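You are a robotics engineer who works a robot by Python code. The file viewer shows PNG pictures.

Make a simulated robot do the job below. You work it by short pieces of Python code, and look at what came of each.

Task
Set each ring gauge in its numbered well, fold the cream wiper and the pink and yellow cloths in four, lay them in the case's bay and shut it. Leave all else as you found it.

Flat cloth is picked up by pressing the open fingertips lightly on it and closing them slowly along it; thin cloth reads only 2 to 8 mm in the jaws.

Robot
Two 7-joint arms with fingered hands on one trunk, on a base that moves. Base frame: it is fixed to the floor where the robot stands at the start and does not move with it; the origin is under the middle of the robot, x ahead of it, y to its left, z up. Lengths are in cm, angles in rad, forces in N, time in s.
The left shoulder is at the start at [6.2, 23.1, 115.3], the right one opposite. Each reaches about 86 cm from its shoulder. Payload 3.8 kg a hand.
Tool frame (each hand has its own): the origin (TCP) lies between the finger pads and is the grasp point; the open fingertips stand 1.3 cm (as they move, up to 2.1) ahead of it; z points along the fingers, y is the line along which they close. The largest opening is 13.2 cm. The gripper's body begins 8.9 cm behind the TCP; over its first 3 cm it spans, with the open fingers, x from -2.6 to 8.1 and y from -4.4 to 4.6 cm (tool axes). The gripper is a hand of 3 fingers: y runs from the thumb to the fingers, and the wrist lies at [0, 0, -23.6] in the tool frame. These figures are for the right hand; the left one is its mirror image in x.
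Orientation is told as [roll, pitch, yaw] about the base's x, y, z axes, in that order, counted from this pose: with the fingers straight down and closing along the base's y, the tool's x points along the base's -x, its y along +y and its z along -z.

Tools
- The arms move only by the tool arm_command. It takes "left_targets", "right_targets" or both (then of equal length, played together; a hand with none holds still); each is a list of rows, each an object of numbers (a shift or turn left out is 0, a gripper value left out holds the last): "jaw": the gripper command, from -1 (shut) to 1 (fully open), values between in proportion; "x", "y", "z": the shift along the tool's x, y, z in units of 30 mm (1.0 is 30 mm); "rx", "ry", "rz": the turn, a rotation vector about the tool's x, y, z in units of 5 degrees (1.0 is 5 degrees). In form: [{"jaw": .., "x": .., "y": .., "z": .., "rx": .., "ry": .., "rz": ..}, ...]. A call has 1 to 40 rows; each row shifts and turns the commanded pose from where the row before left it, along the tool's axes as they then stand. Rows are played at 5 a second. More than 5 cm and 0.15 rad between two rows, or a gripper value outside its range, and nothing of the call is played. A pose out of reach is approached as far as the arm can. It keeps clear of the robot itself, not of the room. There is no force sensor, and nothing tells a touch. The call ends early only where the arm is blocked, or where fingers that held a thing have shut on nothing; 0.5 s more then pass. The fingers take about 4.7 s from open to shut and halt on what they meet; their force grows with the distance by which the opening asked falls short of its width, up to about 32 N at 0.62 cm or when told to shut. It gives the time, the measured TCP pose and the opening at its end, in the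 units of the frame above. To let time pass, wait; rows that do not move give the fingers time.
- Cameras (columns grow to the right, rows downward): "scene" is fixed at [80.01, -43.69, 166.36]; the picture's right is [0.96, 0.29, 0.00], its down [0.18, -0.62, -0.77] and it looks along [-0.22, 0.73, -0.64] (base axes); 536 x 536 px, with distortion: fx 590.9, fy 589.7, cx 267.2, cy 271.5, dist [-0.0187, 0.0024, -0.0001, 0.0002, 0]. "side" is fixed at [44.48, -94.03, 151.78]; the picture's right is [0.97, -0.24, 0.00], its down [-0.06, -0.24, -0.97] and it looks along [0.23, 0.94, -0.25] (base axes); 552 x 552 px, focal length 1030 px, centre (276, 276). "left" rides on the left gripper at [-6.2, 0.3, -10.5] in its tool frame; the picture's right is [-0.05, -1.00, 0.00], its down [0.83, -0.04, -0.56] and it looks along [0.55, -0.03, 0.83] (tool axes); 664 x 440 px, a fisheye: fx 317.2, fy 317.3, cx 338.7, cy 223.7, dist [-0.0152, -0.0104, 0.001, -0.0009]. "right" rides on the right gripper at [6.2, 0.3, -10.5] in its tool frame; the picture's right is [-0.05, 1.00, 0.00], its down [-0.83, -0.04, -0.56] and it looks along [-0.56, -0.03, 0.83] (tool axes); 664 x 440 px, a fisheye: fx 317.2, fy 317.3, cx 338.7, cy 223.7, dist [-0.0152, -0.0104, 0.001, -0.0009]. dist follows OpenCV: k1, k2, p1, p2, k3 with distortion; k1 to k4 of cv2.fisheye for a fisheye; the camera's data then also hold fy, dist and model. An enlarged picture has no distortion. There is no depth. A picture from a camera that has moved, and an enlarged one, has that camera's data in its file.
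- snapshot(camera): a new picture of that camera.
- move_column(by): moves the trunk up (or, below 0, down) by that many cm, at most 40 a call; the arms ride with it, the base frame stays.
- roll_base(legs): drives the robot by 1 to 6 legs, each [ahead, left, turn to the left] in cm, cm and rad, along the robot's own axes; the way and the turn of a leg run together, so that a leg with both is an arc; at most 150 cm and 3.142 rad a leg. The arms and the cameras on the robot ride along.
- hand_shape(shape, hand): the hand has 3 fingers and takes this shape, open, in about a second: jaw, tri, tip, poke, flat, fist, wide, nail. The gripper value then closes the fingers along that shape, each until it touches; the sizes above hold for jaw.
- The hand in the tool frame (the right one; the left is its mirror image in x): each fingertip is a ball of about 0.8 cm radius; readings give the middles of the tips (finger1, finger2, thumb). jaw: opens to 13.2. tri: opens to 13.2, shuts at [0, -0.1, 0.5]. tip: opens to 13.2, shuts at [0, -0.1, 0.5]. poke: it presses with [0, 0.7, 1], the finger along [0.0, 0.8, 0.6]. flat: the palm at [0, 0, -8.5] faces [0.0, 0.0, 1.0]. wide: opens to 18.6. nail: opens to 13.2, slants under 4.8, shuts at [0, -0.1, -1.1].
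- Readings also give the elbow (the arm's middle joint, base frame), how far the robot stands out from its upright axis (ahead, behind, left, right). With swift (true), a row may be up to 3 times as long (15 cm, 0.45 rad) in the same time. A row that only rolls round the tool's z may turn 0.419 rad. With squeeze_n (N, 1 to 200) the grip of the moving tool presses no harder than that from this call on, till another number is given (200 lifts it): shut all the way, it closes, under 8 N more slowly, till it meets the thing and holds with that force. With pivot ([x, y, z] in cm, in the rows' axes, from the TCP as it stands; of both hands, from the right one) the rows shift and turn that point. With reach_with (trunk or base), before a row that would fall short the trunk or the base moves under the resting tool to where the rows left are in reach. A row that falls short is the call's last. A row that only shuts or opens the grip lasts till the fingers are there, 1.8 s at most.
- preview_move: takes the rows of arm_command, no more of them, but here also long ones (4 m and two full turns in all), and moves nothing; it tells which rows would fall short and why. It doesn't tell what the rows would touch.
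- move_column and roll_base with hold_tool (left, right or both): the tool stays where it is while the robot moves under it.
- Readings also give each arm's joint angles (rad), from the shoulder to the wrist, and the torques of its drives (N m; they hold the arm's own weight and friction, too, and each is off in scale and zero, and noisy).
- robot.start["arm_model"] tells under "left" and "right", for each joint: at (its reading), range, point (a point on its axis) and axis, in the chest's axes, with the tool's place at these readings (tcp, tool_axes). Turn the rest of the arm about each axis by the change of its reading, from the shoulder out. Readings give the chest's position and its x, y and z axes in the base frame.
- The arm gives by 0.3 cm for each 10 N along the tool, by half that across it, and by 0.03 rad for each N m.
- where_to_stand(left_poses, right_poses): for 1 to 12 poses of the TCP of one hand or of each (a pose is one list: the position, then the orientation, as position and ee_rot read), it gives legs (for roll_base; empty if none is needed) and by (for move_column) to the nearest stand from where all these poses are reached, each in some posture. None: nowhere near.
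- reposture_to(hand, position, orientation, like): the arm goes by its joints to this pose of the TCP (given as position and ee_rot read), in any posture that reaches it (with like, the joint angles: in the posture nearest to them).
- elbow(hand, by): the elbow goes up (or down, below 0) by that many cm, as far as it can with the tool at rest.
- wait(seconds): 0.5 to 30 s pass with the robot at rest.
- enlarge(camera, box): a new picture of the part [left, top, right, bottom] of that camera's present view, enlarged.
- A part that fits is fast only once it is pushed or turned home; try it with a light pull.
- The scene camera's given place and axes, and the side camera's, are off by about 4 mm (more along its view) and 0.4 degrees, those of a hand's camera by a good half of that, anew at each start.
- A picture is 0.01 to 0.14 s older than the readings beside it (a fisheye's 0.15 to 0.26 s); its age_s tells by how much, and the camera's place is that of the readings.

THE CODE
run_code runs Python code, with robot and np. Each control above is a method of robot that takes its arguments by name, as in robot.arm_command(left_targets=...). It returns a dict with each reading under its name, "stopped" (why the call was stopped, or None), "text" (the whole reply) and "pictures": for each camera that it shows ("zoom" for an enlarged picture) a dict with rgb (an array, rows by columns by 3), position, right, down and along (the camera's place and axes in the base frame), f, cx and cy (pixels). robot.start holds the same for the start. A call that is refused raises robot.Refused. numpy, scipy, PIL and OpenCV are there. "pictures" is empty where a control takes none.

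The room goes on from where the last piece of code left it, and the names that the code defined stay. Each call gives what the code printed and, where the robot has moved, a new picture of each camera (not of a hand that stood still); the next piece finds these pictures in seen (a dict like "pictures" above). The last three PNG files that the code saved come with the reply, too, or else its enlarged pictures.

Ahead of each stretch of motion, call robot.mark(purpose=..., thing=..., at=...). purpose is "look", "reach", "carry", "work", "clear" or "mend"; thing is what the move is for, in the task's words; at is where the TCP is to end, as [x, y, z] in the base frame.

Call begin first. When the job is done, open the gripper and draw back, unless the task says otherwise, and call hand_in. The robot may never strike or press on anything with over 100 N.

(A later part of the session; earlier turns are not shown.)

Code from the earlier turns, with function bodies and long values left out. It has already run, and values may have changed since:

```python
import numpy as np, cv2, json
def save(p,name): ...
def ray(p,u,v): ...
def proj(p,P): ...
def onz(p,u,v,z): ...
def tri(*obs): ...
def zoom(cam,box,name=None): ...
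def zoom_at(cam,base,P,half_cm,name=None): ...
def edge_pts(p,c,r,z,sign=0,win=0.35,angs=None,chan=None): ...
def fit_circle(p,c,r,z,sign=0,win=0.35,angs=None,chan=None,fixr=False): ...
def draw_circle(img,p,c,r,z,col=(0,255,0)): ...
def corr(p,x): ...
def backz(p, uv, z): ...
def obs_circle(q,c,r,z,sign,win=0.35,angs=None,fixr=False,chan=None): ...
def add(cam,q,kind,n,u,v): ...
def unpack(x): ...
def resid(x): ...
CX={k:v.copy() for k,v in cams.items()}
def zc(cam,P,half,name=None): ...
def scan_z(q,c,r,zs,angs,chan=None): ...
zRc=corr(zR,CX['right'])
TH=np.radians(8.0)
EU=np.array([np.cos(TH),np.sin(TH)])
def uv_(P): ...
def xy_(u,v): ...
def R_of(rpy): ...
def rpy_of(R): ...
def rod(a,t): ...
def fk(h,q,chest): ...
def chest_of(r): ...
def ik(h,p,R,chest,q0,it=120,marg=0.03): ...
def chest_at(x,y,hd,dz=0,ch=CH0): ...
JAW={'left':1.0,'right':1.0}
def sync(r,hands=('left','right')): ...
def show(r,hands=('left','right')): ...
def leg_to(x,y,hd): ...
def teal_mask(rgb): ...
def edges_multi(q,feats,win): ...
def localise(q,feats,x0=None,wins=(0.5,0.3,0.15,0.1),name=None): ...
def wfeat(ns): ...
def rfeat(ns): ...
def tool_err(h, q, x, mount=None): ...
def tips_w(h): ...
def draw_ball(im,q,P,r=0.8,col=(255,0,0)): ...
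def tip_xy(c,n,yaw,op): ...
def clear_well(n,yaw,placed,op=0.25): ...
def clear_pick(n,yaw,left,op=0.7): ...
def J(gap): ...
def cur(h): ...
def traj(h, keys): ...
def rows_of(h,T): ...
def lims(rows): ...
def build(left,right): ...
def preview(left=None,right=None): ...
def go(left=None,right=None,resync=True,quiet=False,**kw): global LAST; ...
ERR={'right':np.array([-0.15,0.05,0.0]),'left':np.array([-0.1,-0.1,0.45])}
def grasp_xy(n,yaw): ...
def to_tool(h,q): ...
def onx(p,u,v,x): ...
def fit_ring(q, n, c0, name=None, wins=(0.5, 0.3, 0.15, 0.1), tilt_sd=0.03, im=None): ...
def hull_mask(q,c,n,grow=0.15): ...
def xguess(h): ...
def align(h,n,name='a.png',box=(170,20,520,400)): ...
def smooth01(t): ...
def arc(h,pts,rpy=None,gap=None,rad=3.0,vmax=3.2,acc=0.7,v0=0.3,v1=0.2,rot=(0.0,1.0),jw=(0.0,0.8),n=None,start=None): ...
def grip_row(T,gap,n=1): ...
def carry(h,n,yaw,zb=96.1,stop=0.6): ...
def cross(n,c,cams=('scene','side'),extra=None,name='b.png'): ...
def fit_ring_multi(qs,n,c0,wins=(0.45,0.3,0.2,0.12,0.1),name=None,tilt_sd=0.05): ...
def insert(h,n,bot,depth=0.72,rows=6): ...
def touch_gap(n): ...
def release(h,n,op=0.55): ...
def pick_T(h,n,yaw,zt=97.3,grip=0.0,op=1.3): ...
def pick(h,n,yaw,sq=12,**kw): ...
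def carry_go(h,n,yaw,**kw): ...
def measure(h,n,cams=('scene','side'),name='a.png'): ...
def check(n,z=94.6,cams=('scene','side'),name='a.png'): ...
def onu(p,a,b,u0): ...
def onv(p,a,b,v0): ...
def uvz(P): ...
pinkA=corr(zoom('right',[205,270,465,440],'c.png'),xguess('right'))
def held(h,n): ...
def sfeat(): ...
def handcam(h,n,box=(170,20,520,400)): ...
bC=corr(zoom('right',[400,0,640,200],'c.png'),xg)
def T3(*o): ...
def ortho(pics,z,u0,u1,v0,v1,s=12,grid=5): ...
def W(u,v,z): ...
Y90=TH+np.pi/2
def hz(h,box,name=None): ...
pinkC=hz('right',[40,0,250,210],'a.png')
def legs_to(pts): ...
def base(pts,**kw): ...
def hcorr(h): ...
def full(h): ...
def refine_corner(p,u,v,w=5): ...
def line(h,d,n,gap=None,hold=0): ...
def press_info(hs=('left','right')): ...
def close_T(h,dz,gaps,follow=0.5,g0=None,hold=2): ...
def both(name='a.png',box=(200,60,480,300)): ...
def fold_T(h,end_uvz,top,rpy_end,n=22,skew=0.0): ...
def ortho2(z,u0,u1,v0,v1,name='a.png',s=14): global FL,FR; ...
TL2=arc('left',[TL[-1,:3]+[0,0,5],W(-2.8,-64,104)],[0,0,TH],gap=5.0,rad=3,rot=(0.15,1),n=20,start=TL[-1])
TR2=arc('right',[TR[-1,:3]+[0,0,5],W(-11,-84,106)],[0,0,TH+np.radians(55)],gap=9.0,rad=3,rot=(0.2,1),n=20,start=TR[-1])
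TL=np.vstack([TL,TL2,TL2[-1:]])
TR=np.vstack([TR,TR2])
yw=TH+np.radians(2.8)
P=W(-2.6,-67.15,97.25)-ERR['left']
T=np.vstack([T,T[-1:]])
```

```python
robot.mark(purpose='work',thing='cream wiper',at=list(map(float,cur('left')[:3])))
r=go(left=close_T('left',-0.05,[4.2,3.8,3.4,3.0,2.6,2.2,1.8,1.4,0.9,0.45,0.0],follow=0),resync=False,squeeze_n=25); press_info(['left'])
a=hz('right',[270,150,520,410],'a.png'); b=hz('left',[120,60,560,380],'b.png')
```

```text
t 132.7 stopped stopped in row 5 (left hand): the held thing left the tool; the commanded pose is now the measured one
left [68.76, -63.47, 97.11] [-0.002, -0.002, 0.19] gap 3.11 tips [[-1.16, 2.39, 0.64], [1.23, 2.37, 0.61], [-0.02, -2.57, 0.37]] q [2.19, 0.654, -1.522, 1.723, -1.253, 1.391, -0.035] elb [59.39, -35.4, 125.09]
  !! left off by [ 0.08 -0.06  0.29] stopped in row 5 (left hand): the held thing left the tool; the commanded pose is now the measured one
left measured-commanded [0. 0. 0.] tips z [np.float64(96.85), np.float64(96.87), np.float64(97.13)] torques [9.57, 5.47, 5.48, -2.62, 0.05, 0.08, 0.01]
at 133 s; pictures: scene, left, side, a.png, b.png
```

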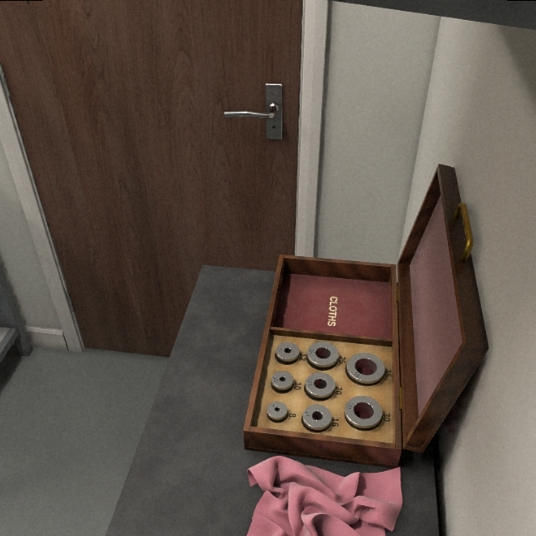

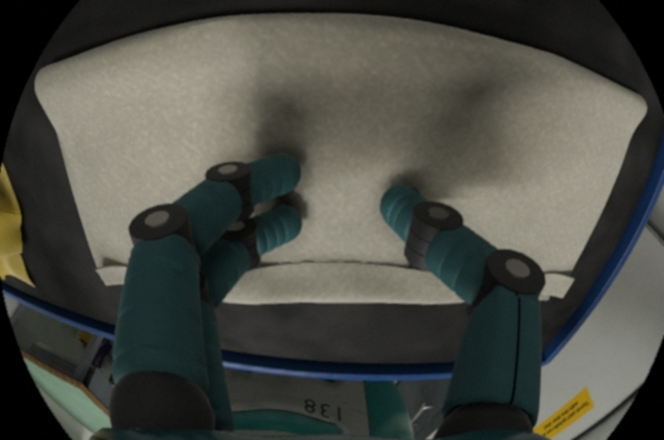

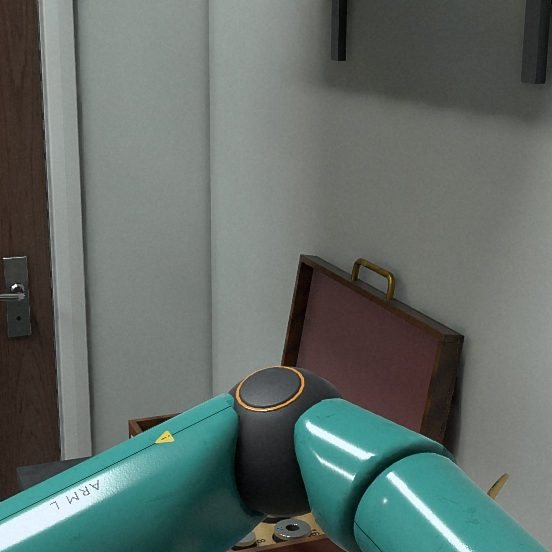

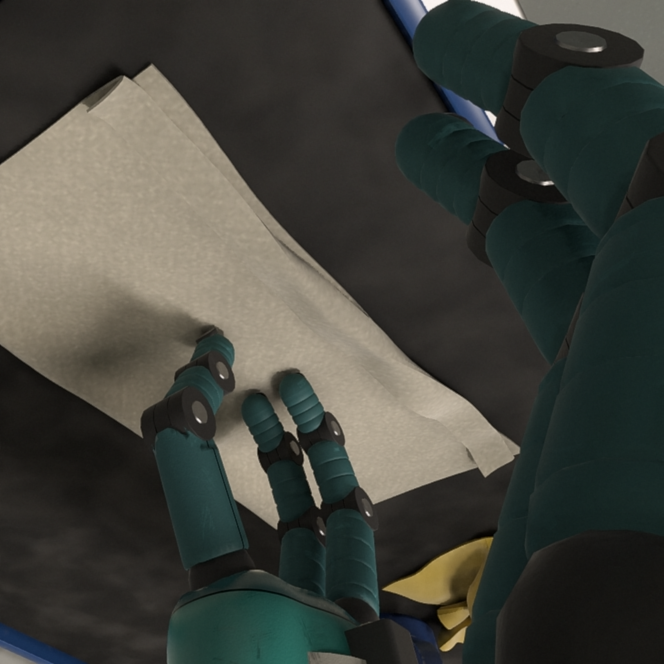

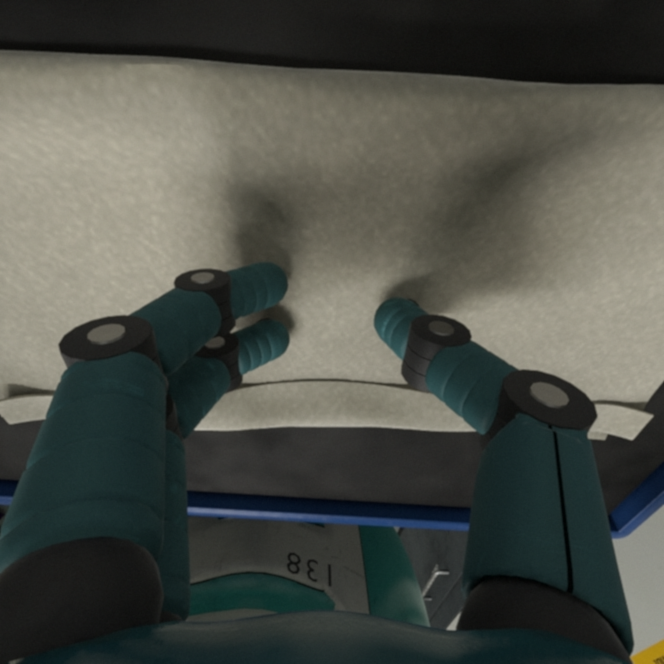

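```python
JAW['left']=J(3.0)
T=close_T('left',-0.3,[3.0,2.6,2.2,1.8,1.4,0.9,0.45,0.0],follow=0); T[:,3]+=np.radians(3)
T[4:,2]-=0.1
r=go(left=T,resync=False); press_info(['left'])
a=hz('right',[270,150,520,410],'a.png'); b=hz('left',[120,60,560,380],'b.png')
```

```text
t 136.3 stopped None
left [68.77, -63.45, 96.78] [0.052, 0.002, 0.19] gap 0.78 tips [[-1.21, 0.7, 0.3], [1.19, 0.76, 0.36], [0.03, -0.65, 0.12]] q [2.201, 0.614, -1.539, 1.682, -1.246, 1.431, -0.038] elb [59.71, -36.68, 125.11]
left measured-commanded [0.01 0.02 0.07] tips z [np.float64(96.89), np.float64(96.84), np.float64(97.01)] torques [9.04, 4.83, 5.17, -2.2, 0.02, -0.17, 0.0]
at 136 s; pictures: scene, left, side, a.png, b.png
```

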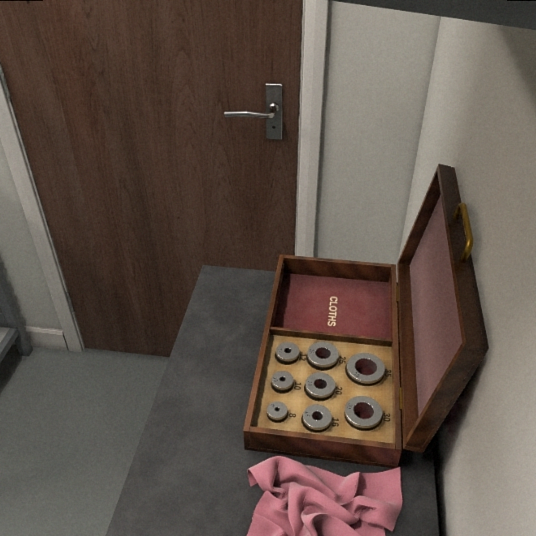

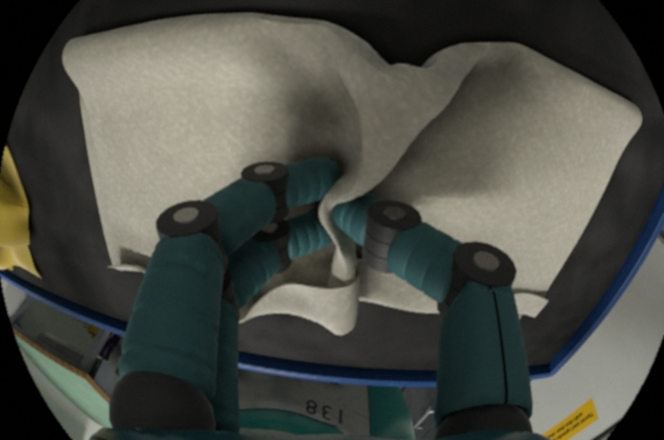

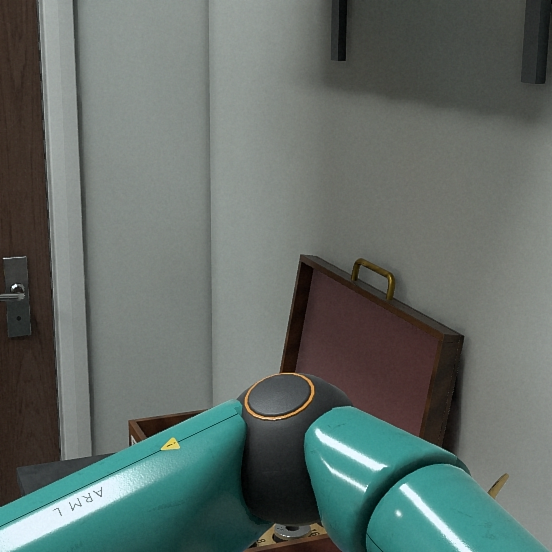

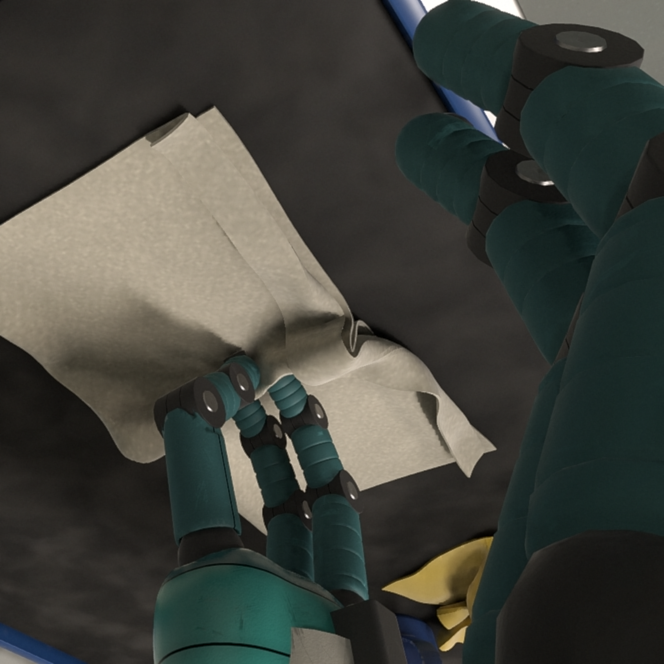

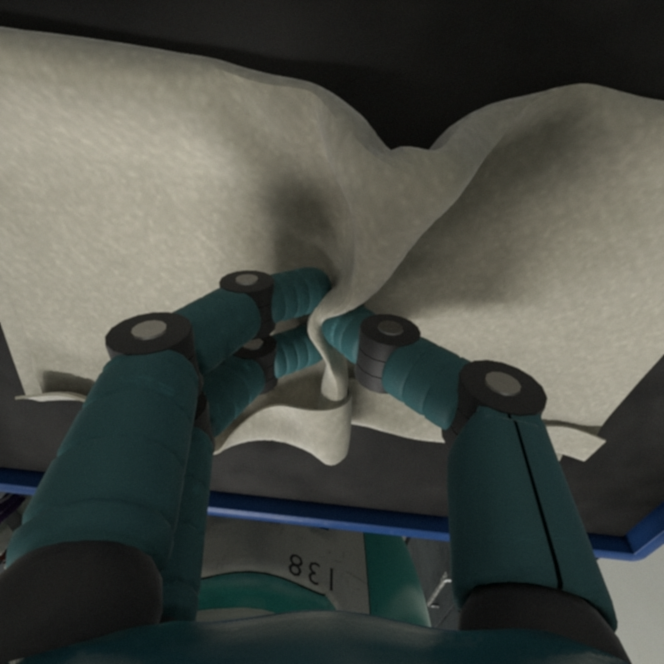

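```python
c=cur('left')
T=arc('left',[c[:3]+[0,0,18]],[0,0,c[5]],vmax=1.5,acc=0.35,v0=0.2); T=np.vstack([T,T[-1:],T[-1:]])
preview(left=T)
robot.mark(purpose='work',thing='cream wiper',at=list(map(float,T[-1,:3])))
r=go(left=T)
a=hz('right',[220,200,520,440],'a.png'); b=hz('left',[160,20,520,380],'b.png')
```

```text
{'left_targets': (18, array([1.49, 0.01]))}
every row is in reach
left fingertips at the last pose, as now bent (base frame): [[69.8, -62.5, 114.2], [67.5, -63.0, 114.2], [68.9, -64.0, 114.4]]
t 140.4 stopped None
left [68.75, -63.45, 114.56] [-0.002, 0.002, 0.187] gap 0.55 tips [[-1.21, 0.7, 0.3], [1.19, 0.76, 0.36], [0.03, -0.65, 0.12]] q [2.424, 0.675, -1.368, 1.457, -1.021, 1.71, -0.171] elb [56.21, -36.87, 132.49]
at 141 s; pictures: scene, left, side, a.png, b.png
```

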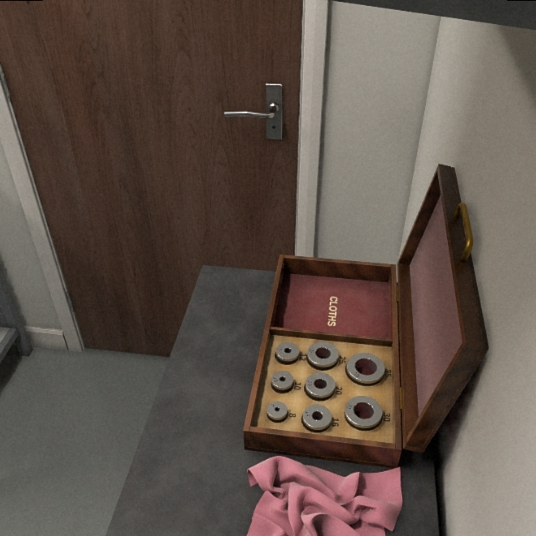

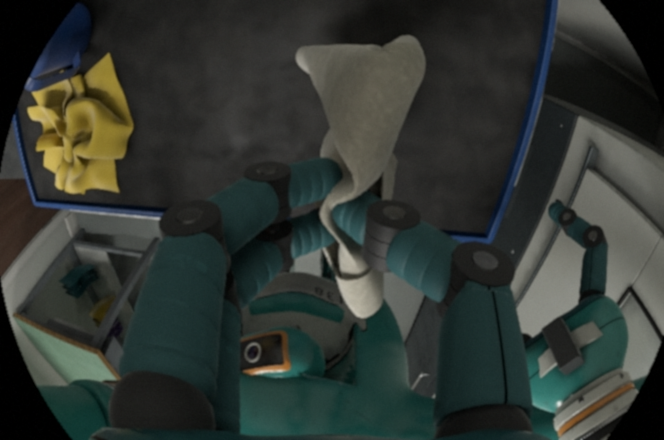

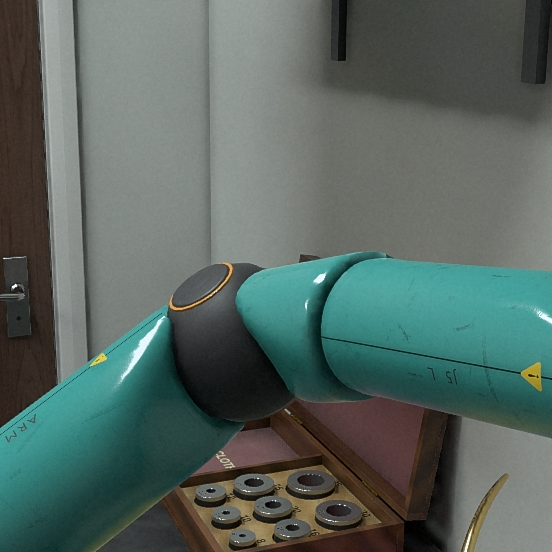

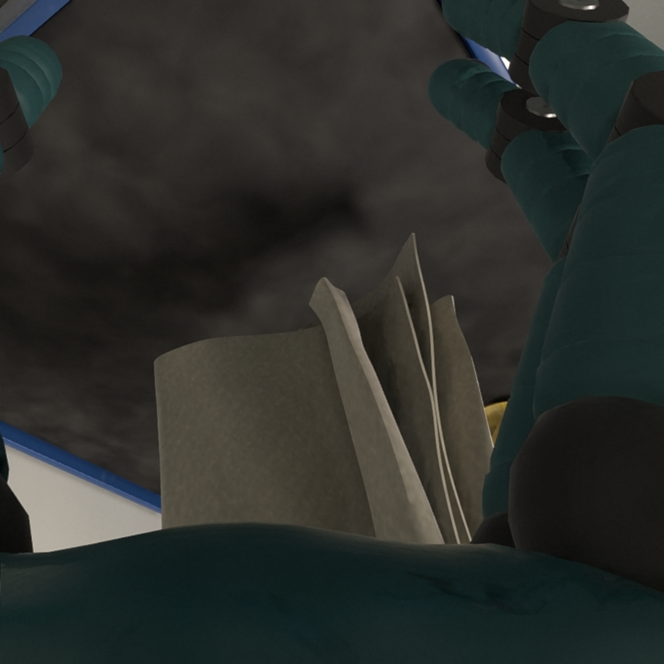

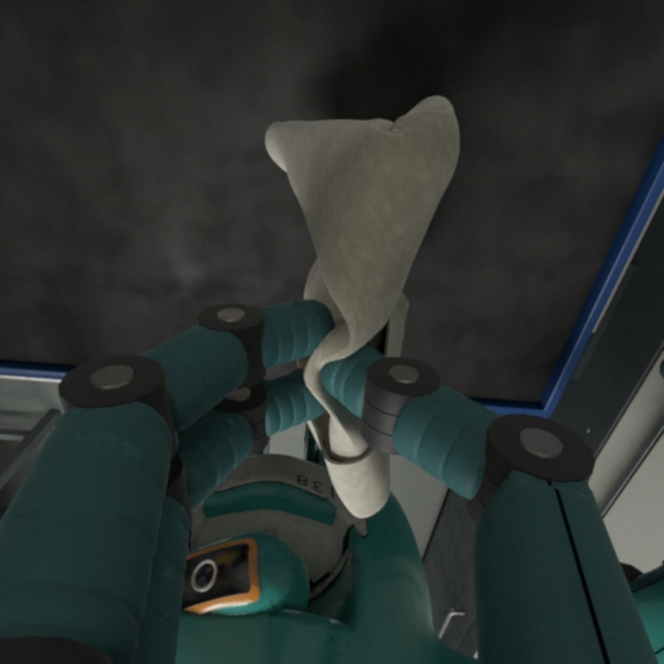

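```python
T=arc('left',[W(-10,-52.5,117.5)],Y90,n=20,vmax=1.5)
preview(left=T)
robot.mark(purpose='carry',thing='cream wiper',at=list(map(float,W(16.8,30.6,93.5))))
r=go(left=T)
r=base([(-45.6,-25),(-44.9,19)])
zoom('scene',[120,100,340,420],'a.png'); zoom('side',[0,220,280,500],'b.png');
```

```text
{'left_targets': (20, array([0.95, 0.11]))}
every row is in reach
left fingertips at the last pose, as now bent (base frame): [[58.8, -49.2, 117.2], [59.1, -51.6, 117.2], [60.2, -50.2, 117.4]]
t 145.5 stopped None
left [59.65, -50.33, 117.47] [-0.005, -0.002, 1.712] gap 0.52 tips [[-1.16, 0.59, 0.35], [1.19, 0.76, 0.36], [0.0, -0.43, 0.16]] q [2.681, 1.171, -1.599, 1.918, -0.796, 1.639, 1.281] elb [45.2, -24.39, 137.02]
t 153.3 stopped None
left [47.68, 31.82, 117.47] [-0.005, 0.0, 1.717] gap 0.52 tips [[-1.16, 0.59, 0.35], [1.2, 0.66, 0.4], [0.0, -0.43, 0.16]] q [2.681, 1.171, -1.599, 1.918, -0.796, 1.639, 1.279] elb [33.21, 57.59, 137.0]
right [51.17, 0.5, 105.95] [-0.004, 0.005, 1.103] gap 8.81 tips [[1.14, 5.24, 0.5], [-1.23, 5.3, 0.44], [0.01, -5.43, 0.33]] q [1.957, 1.438, -1.04, 2.271, 2.058, -1.717, -1.178] elb [46.41, -28.4, 123.99]
base uv [-45.52  18.96] heading 8.54 out [41.0, 28.0, 46.0, 54.0]
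at 154 s; pictures: scene, right, left, side, a.png, b.png
```

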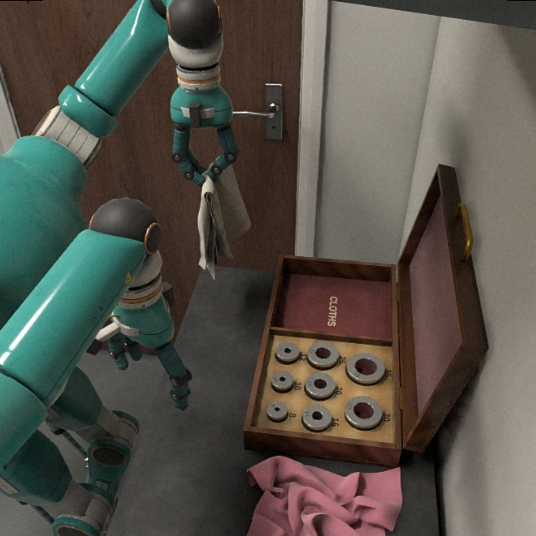

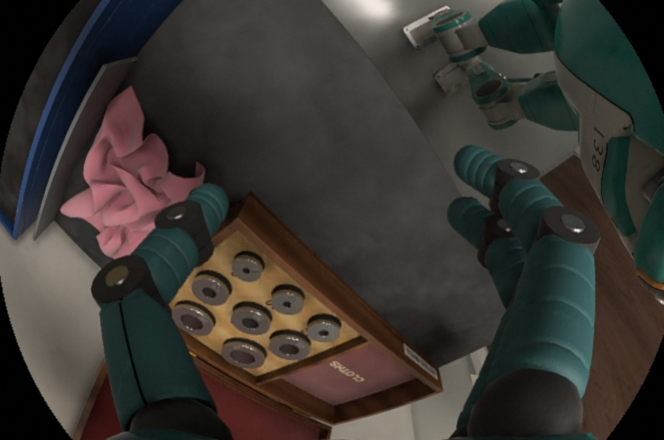

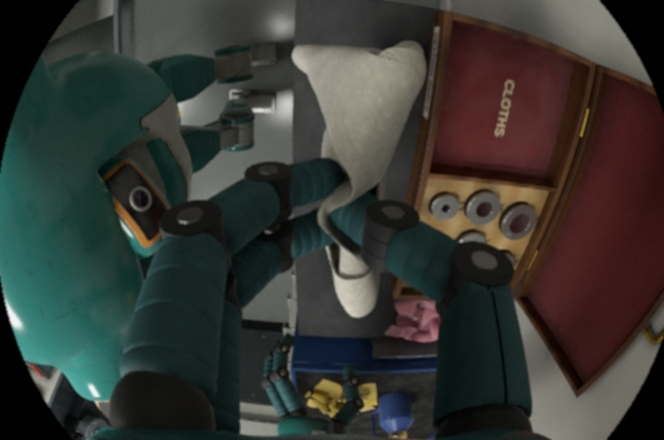

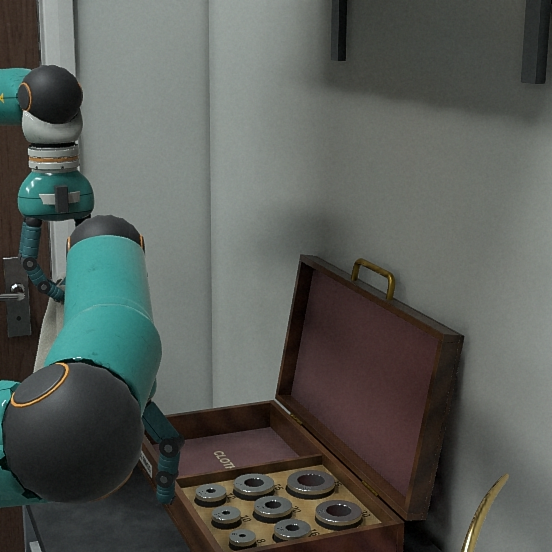

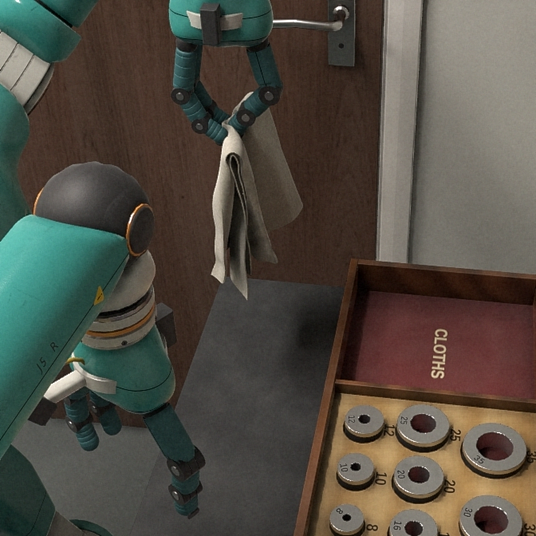

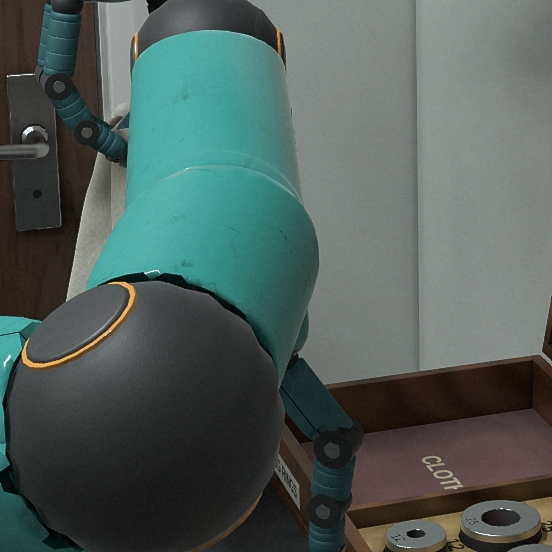

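```python
def Wc(h,u,v,z): return W(u,v,z)-ERR[h]
vb=30.6
T=arc('left',[Wc('left',-6,vb,106.3),Wc('left',6,vb,105.6),Wc('left',12.5,vb,100.5),Wc('left',15.8,vb,95.5),Wc('left',16.8,vb,93.5)],Y90,rad=[4,5,4,2],vmax=1.7,acc=0.45)
T=np.vstack([T,T[-1:],T[-1:]]); print(np.array([uvz(p) for p in T[::2,:3]]))
preview(left=T)
robot.mark(purpose='carry',thing='cream wiper',at=list(map(float,T[-1,:3])))
r=go(left=T)
zc('scene',W(11,30,93),15,'a.png'); zc('side',W(11,30,94),14,'b.png');
```

```text
[[-10.22  30.48 116.98]
 [ -9.43  30.59 114.78]
 [ -8.29  30.73 111.62]
 [ -7.06  30.87 108.51]
 [ -4.66  30.97 106.25]
 [ -1.38  30.99 105.64]
 [  1.97  30.99 105.4 ]
 [  5.24  30.99 104.68]
 [  8.25  30.99 103.21]
 [ 10.86  30.99 101.1 ]
 [ 13.15  30.99  98.65]
 [ 14.98  30.99  95.96]
 [ 16.09  30.99  94.02]
 [ 16.55  30.99  93.12]
 [ 16.55  30.99  93.12]]
{'left_targets': (29, array([1.68, 0.  ]))}
every row is in reach
left fingertips at the last pose, as now bent (base frame): [[73.5, 37.1, 92.8], [73.8, 34.8, 92.7], [74.8, 36.1, 93.0]]
t 160.8 stopped None
left [74.29, 35.96, 93.16] [0.002, -0.004, 1.709] gap 0.52 tips [[-1.16, 0.59, 0.35], [1.2, 0.66, 0.4], [0.0, -0.43, 0.16]] q [2.086, 0.691, -1.756, 1.026, -1.15, 1.382, 0.689] elb [47.9, 49.01, 121.31]
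at 161 s; pictures: scene, left, side, a.png, b.png
```

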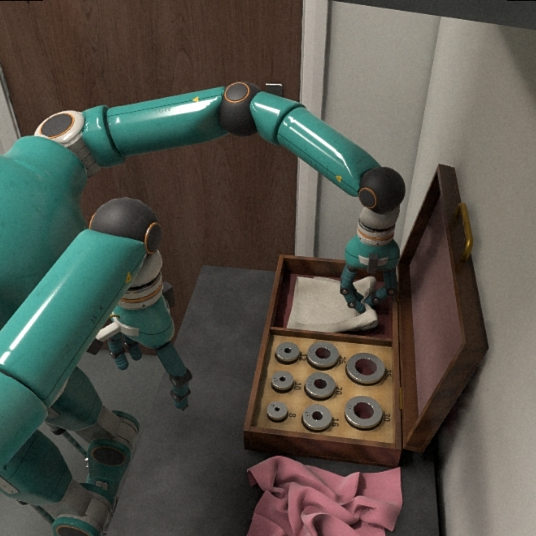

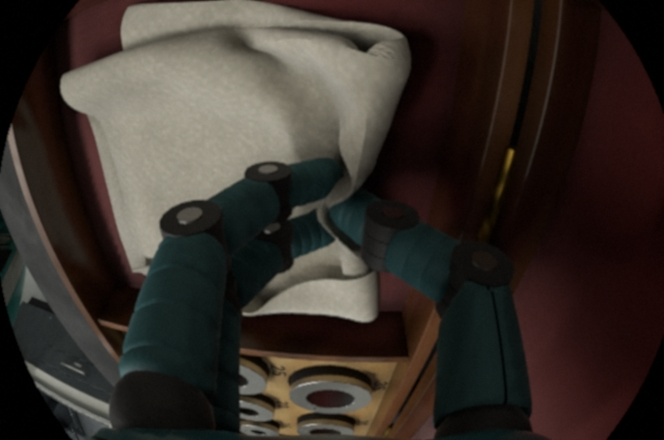

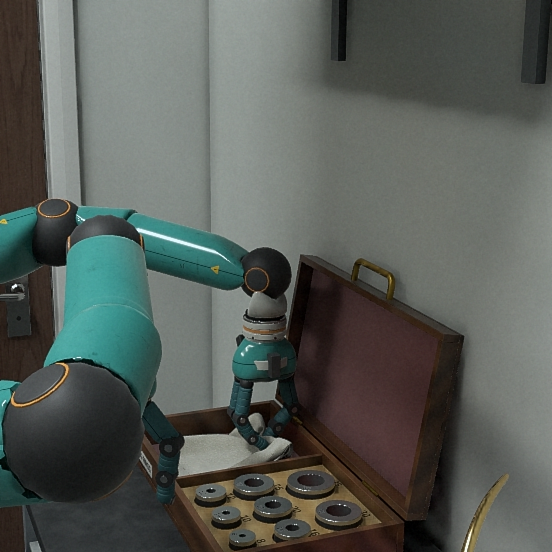

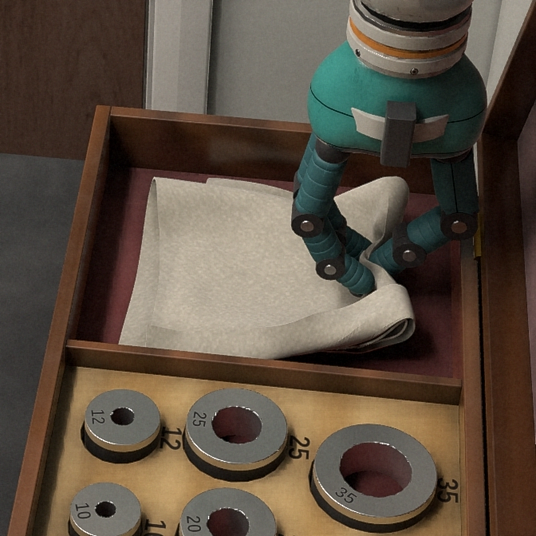

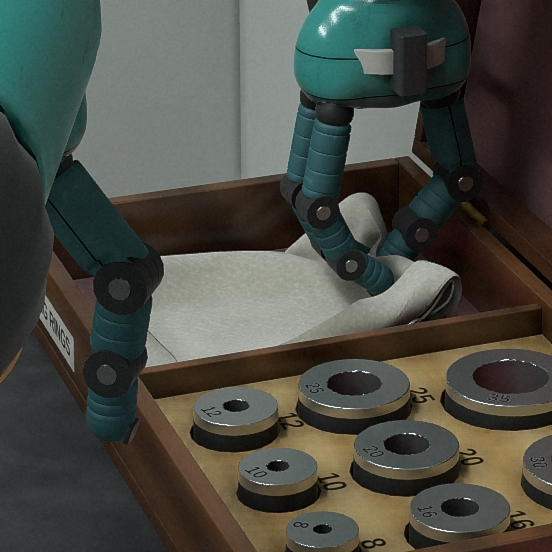

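```python
robot.mark(purpose='clear',thing='cream wiper',at=list(map(float,W(14,30.6,101))))
T=line('left',[0,0,1.0],5,gap=2.6)
T2=arc('left',[T[-1,:3]+[0,0,4],Wc('left',13.5,30.6,101)],Y90,gap=3.0,rad=2.5,start=T[-1],vmax=1.6)
r=go(left=np.vstack([T,T2,T2[-1:],T2[-1:]]))
zc('scene',W(11,30,93),15,'a.png'); zc('side',W(11,30,94),14,'b.png'); hz('left',[120,0,520,330],'c.png');
```

```text
t 163.8 stopped None
left [70.98, 35.65, 100.59] [0.0, 0.005, 1.714] gap 2.81 tips [[-1.28, 2.27, 0.56], [1.24, 2.31, 0.57], [0.02, -2.43, 0.43]] q [2.22, 0.808, -1.751, 1.208, -1.094, 1.449, 0.775] elb [45.4, 51.21, 126.39]
at 164 s; pictures: scene, left, side, a.png, b.png, c.png
```

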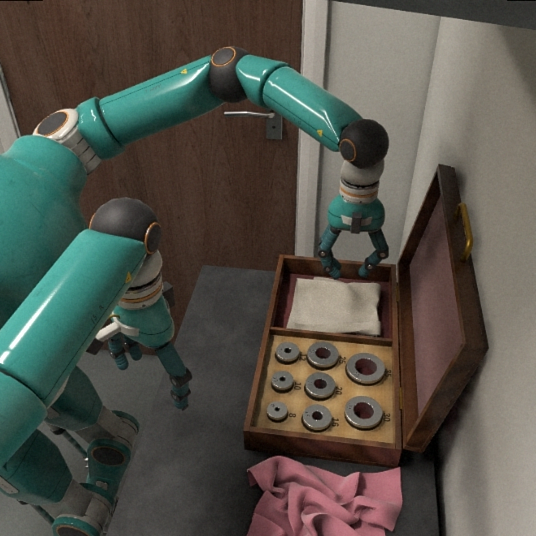

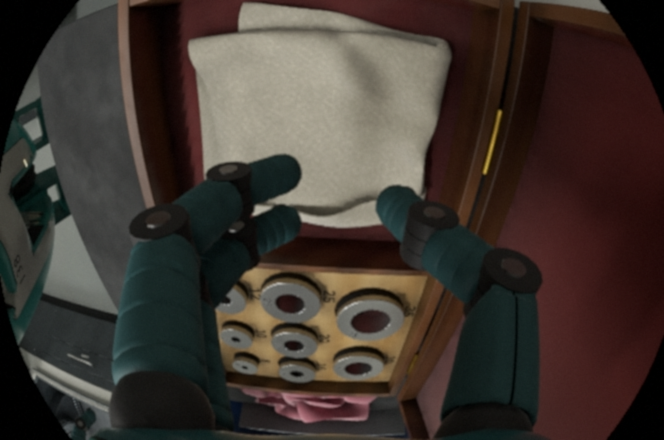

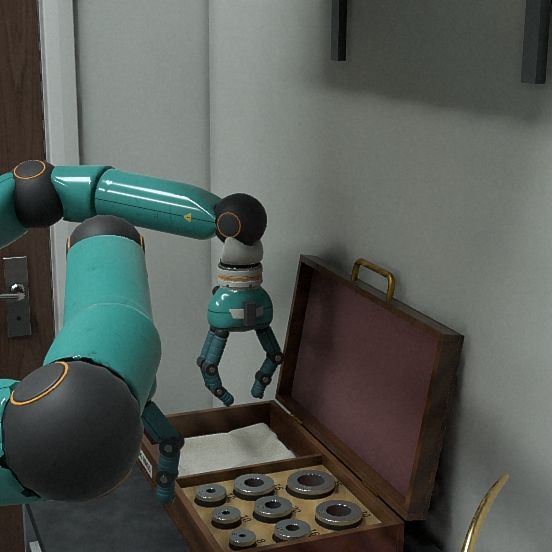

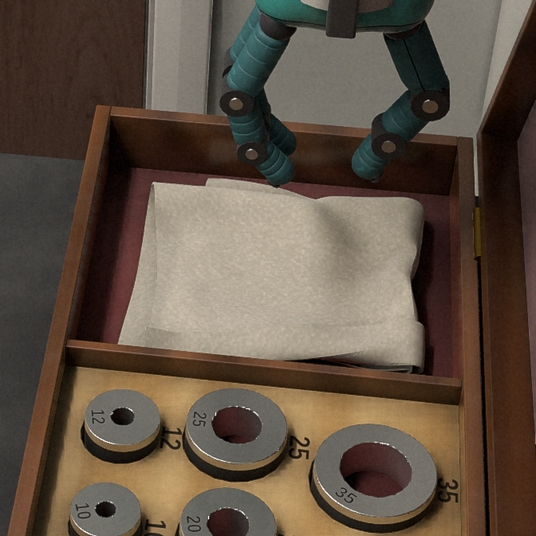

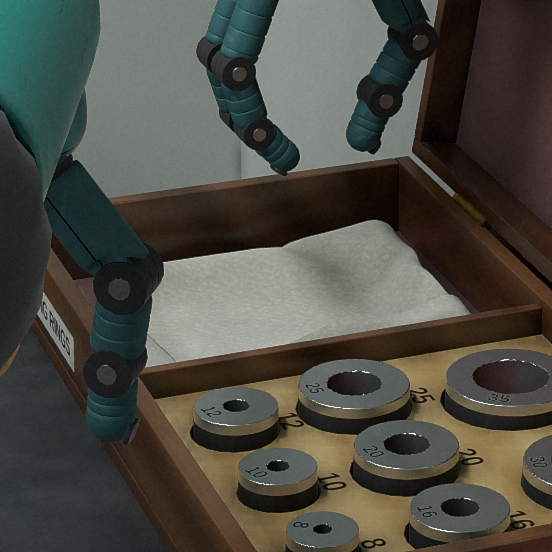

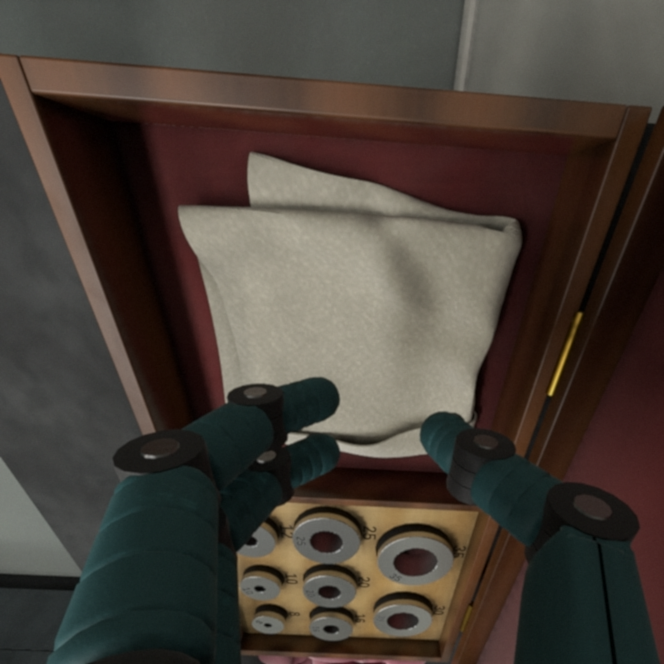

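```python
FL=full('left'); zq=zc('scene',W(11,30,93),15)
save(np.hstack([ortho([hz('left',[120,0,520,330])],91.6,-1,23,19,42,s=22),ortho([zq],91.6,-1,23,19,42,s=22)]),'a.png')
pinkD=hz('right',[50,70,250,270],'b.png')
pinkS=corr(zoom('scene',[235,440,415,536],'c.png'),CX['scene'])
print('corner R',T3((zRc,144,333),(bC,84,548),(pinkA,103,162),(pinkC,517,406)))
print('corner L',T3((zRc,345,313),(bC,157,406),(pinkA,454,198),(pinkC,555,560)))
print('corner far L',T3((zRc,476,501),(bC,448,421),(pinkC,359,634)))
print('far R',T3((zRc,240,535),(bC,274,615),(pinkC,223,433)))
print('plate top front',T3((zRc,68,407),(pinkC,513,352)),'bottom',T3((zRc,101,307),(pinkC,546,378)))
```

```text
corner R (array([  1.43, -15.92,  90.22]), [0.05, 0.07, 0.05, 0.1])
corner L (array([ 1.71, -5.62, 90.26]), [0.05, 0.16, 0.08, 0.22])
corner far L (array([22.16, -0.09, 91.08]), [0.12, 0.15, 0.27])
far R (array([ 20.47, -15.48,  92.48]), [0.09, 0.2, 0.29])
plate top front (array([ -0.97, -17.38,  95.13]), [0.03, 0.03]) bottom (array([ -1.07, -17.17,  90.34]), [0.07, 0.07])
at 164 s; pictures: a.png, b.png, c.png
```

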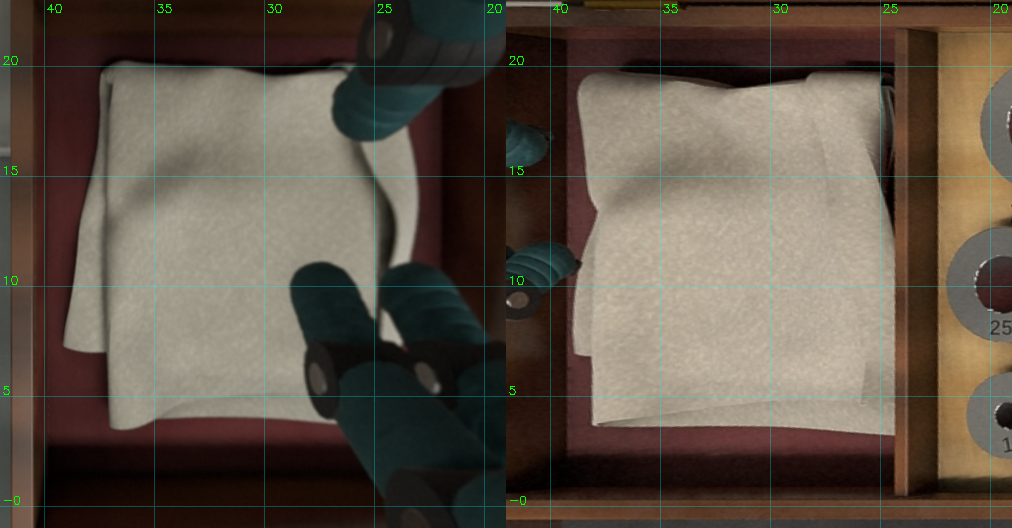

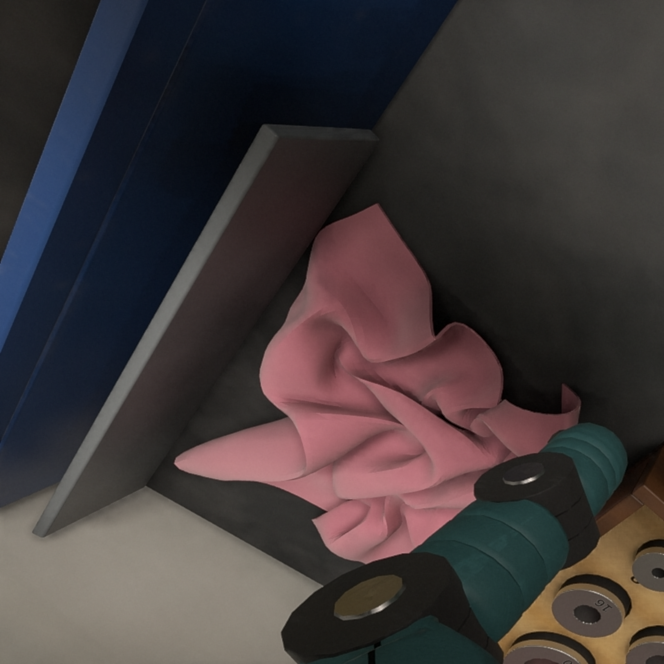

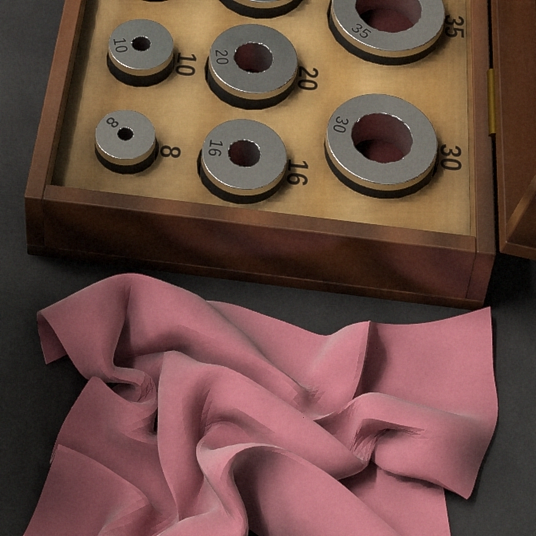

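```python
pL=zc('scene',W(3.5,-5.5,91),5.5,'a.png')
def crop(p,box,s):
    im=p['rgb'][box[1]:box[3],box[0]:box[2]]; im=cv2.resize(im,None,fx=s,fy=s,interpolation=cv2.INTER_CUBIC)
    im=(255*(im/255.)**0.75).astype(np.uint8)
    for x in range((box[0]//20+1)*20,box[2],20): cv2.putText(im,str(x),(int((x-box[0])*s)-10,10),0,0.35,(0,255,0),1); cv2.line(im,(int((x-box[0])*s),12),(int((x-box[0])*s),18),(0,255,0),1)
    for y in range((box[1]//20+1)*20,box[3],20): cv2.putText(im,str(y),(0,int((y-box[1])*s)+4),0,0.35,(0,255,0),1); cv2.line(im,(24,int((y-box[1])*s)),(30,int((y-box[1])*s)),(0,255,0),1)
    return im
save(np.hstack([crop(pinkA,(380,180,580,380),3),crop(pinkC,(440,480,590,630),4),crop(bC,(120,330,270,480),4)]),'b.png')
save(np.hstack([crop(pinkA,(70,150,290,370),3),crop(pinkC,(380,375,545,540),4),crop(pinkD,(280,190,445,355),4)]),'c.png')
```

```text
at 164 s; pictures: a.png, b.png, c.png
```

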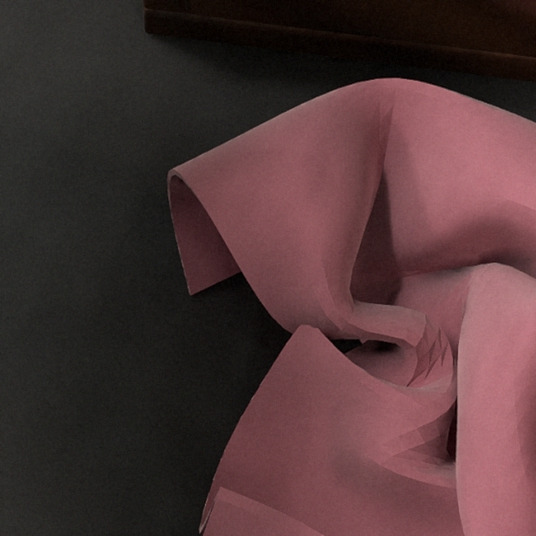

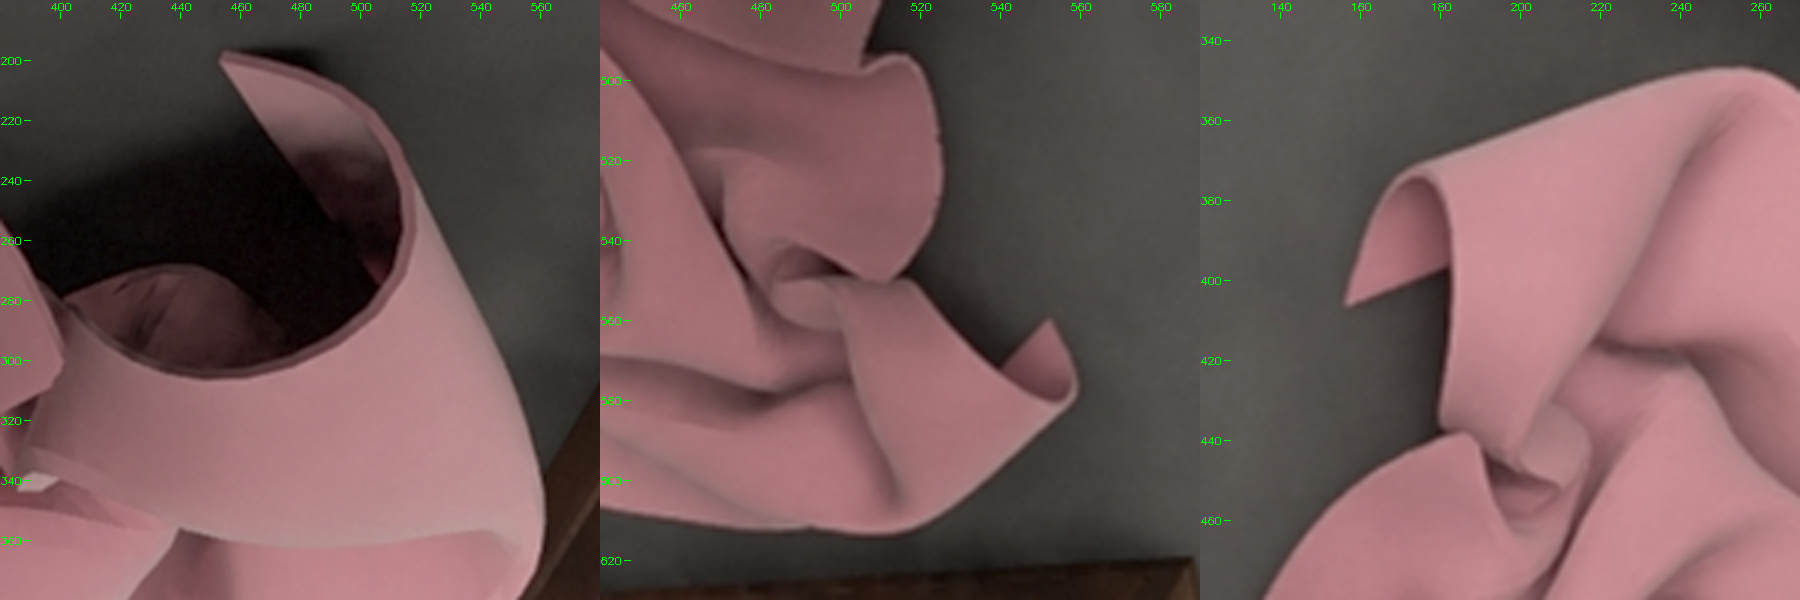

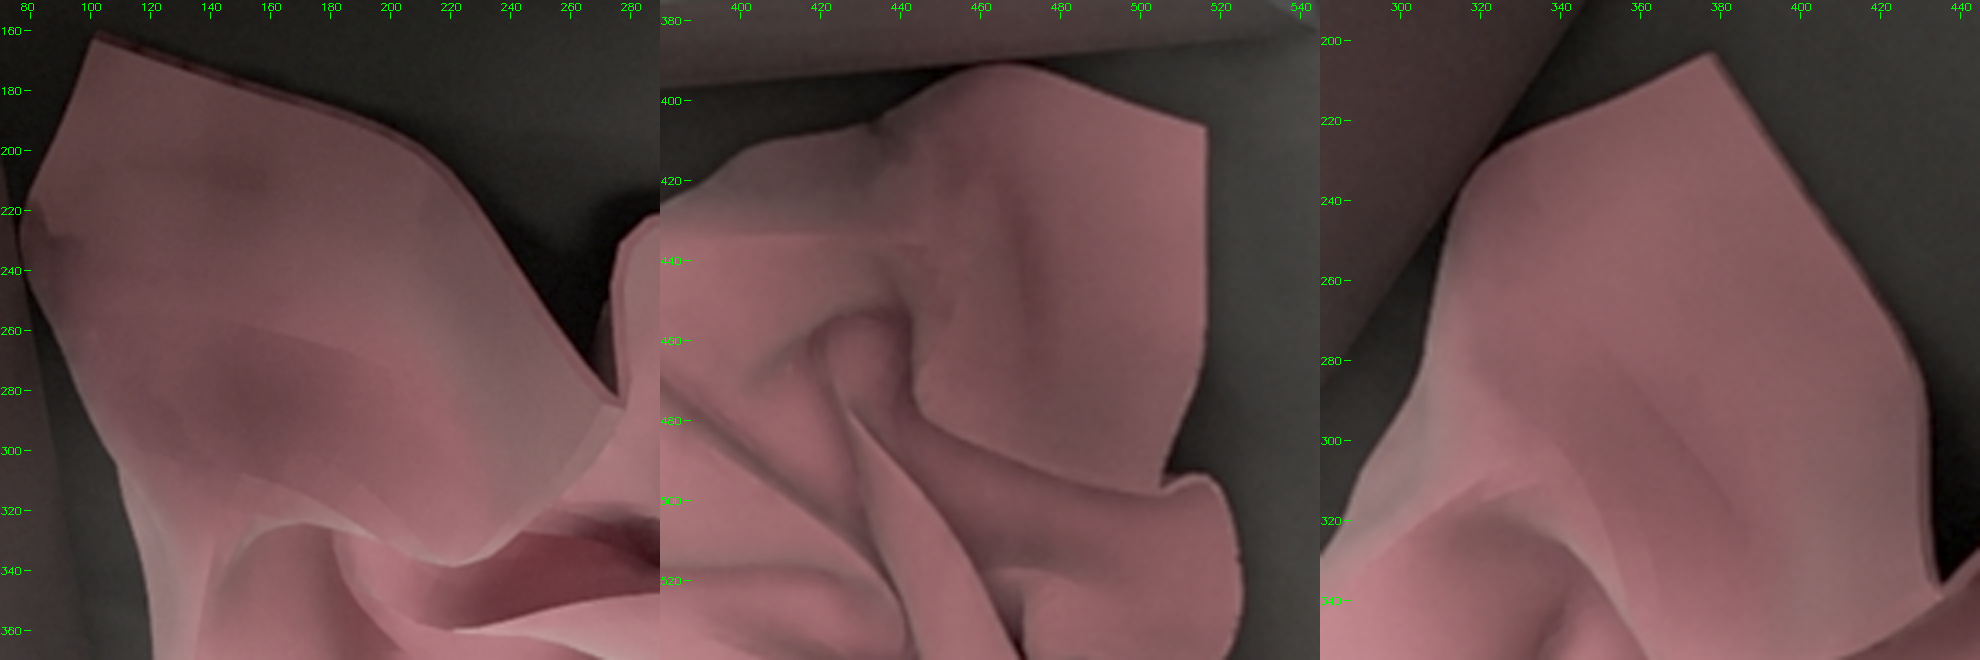

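```python
def dense(poly,n=200):
    poly=np.array(poly,float); s=np.r_[0,np.cumsum(np.linalg.norm(np.diff(poly,axis=0),axis=1))]; t=np.linspace(0,s[-1],n)
    return np.c_[np.interp(t,s,poly[:,0]),np.interp(t,s,poly[:,1])]
def curve3d(p1,pts,others):
    for (a,b) in pts:
        o,d=ray(p1,a,b); ts=np.linspace((96-o[2])/d[2],(89.8-o[2])/d[2],400) if o[2]>100 else None
        P=o+np.outer(ts,d); cost=np.zeros(len(P))
        for p2,poly in others:
            uv=proj(p2,P); D=dense(poly); cost+=np.min(np.linalg.norm(uv[:,None]-D[None],axis=2),1)**2*(np.linalg.norm(P[0]-p2['position'])/p2['f'])**2
        i=np.argmin(cost); print((a,b),uvz(P[i]),round(np.sqrt(cost[i]),2))
eA=[(454,199),(480,204),(503,217),(515,240),(516,262),(505,286),(480,300),(452,305),(425,298),(402,281)]
eL=[(190,294),(180,250),(171,205),(169,178),(178,172),(200,200),(240,268),(270,312),(293,333)]
eC=[(553,560),(558,571),(559,578),(555,580),(545,576),(532,565),(518,550)]
eB=[(157,406),(162,388),(168,376),(175,373),(181,380),(183,400),(181,425),(181,436)]
curve3d(pinkA,eA,[(pL,eL),(pinkC,eC),(bC,eB)])
print('right corner near edge')
eA2=[(103,162),(150,178),(200,193),(222,210),(250,250),(276,283)]
curve3d(pinkA,eA2,[(pinkC,[(517,406),(517,450),(515,468),(507,487),(505,497)]),(pinkD,[(379,203),(405,245),(428,275),(432,295),(433,325),(436,339)])])
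print('right corner right edge')
curve3d(pinkA,[(92,190),(78,220),(80,245),(108,302)],[(pinkC,[(517,406),(490,397),(472,391),(455,395),(432,406)]),(pinkD,[(379,203),(350,217),(325,227),(313,242),(305,283)])])
```

```text
(454, 199) [ 1.87 -5.63 90.1 ] 0.2
(480, 204) [ 1.56 -4.97 90.47] 0.02
(503, 217) [ 1.33 -4.47 91.06] 0.05
(515, 240) [ 1.31 -4.31 91.82] 0.15
(516, 262) [ 1.27 -4.47 92.53] 0.27
(505, 286) [ 1.51 -4.83 93.09] 0.11
(480, 300) [ 1.96 -5.41 93.25] 0.09
(452, 305) [ 2.52 -6.   93.09] 0.08
(425, 298) [ 3.18 -6.54 92.53] 0.06
(402, 281) [ 4.03 -6.96 91.51] 0.32
right corner near edge
(103, 162) [  1.4  -15.93  90.17] 0.18
(150, 178) [  1.9  -14.63  90.19] 0.12
(200, 193) [  2.42 -13.21  90.16] 0.09
(222, 210) [  2.58 -12.49  90.58] 0.09
(250, 250) [  2.87 -11.53  91.63] 0.05
(276, 283) [  3.12 -10.71  92.43] 0.09
right corner right edge
(92, 190) [  3.11 -16.53  89.8 ] 0.18
(78, 220) [  4.13 -16.94  90.14] 0.31
(80, 245) [  4.18 -16.6   90.97] 0.02
(108, 302) [  6.86 -15.97  91.11] 0.07
at 164 s; pictures: none, as the robot has not moved
```

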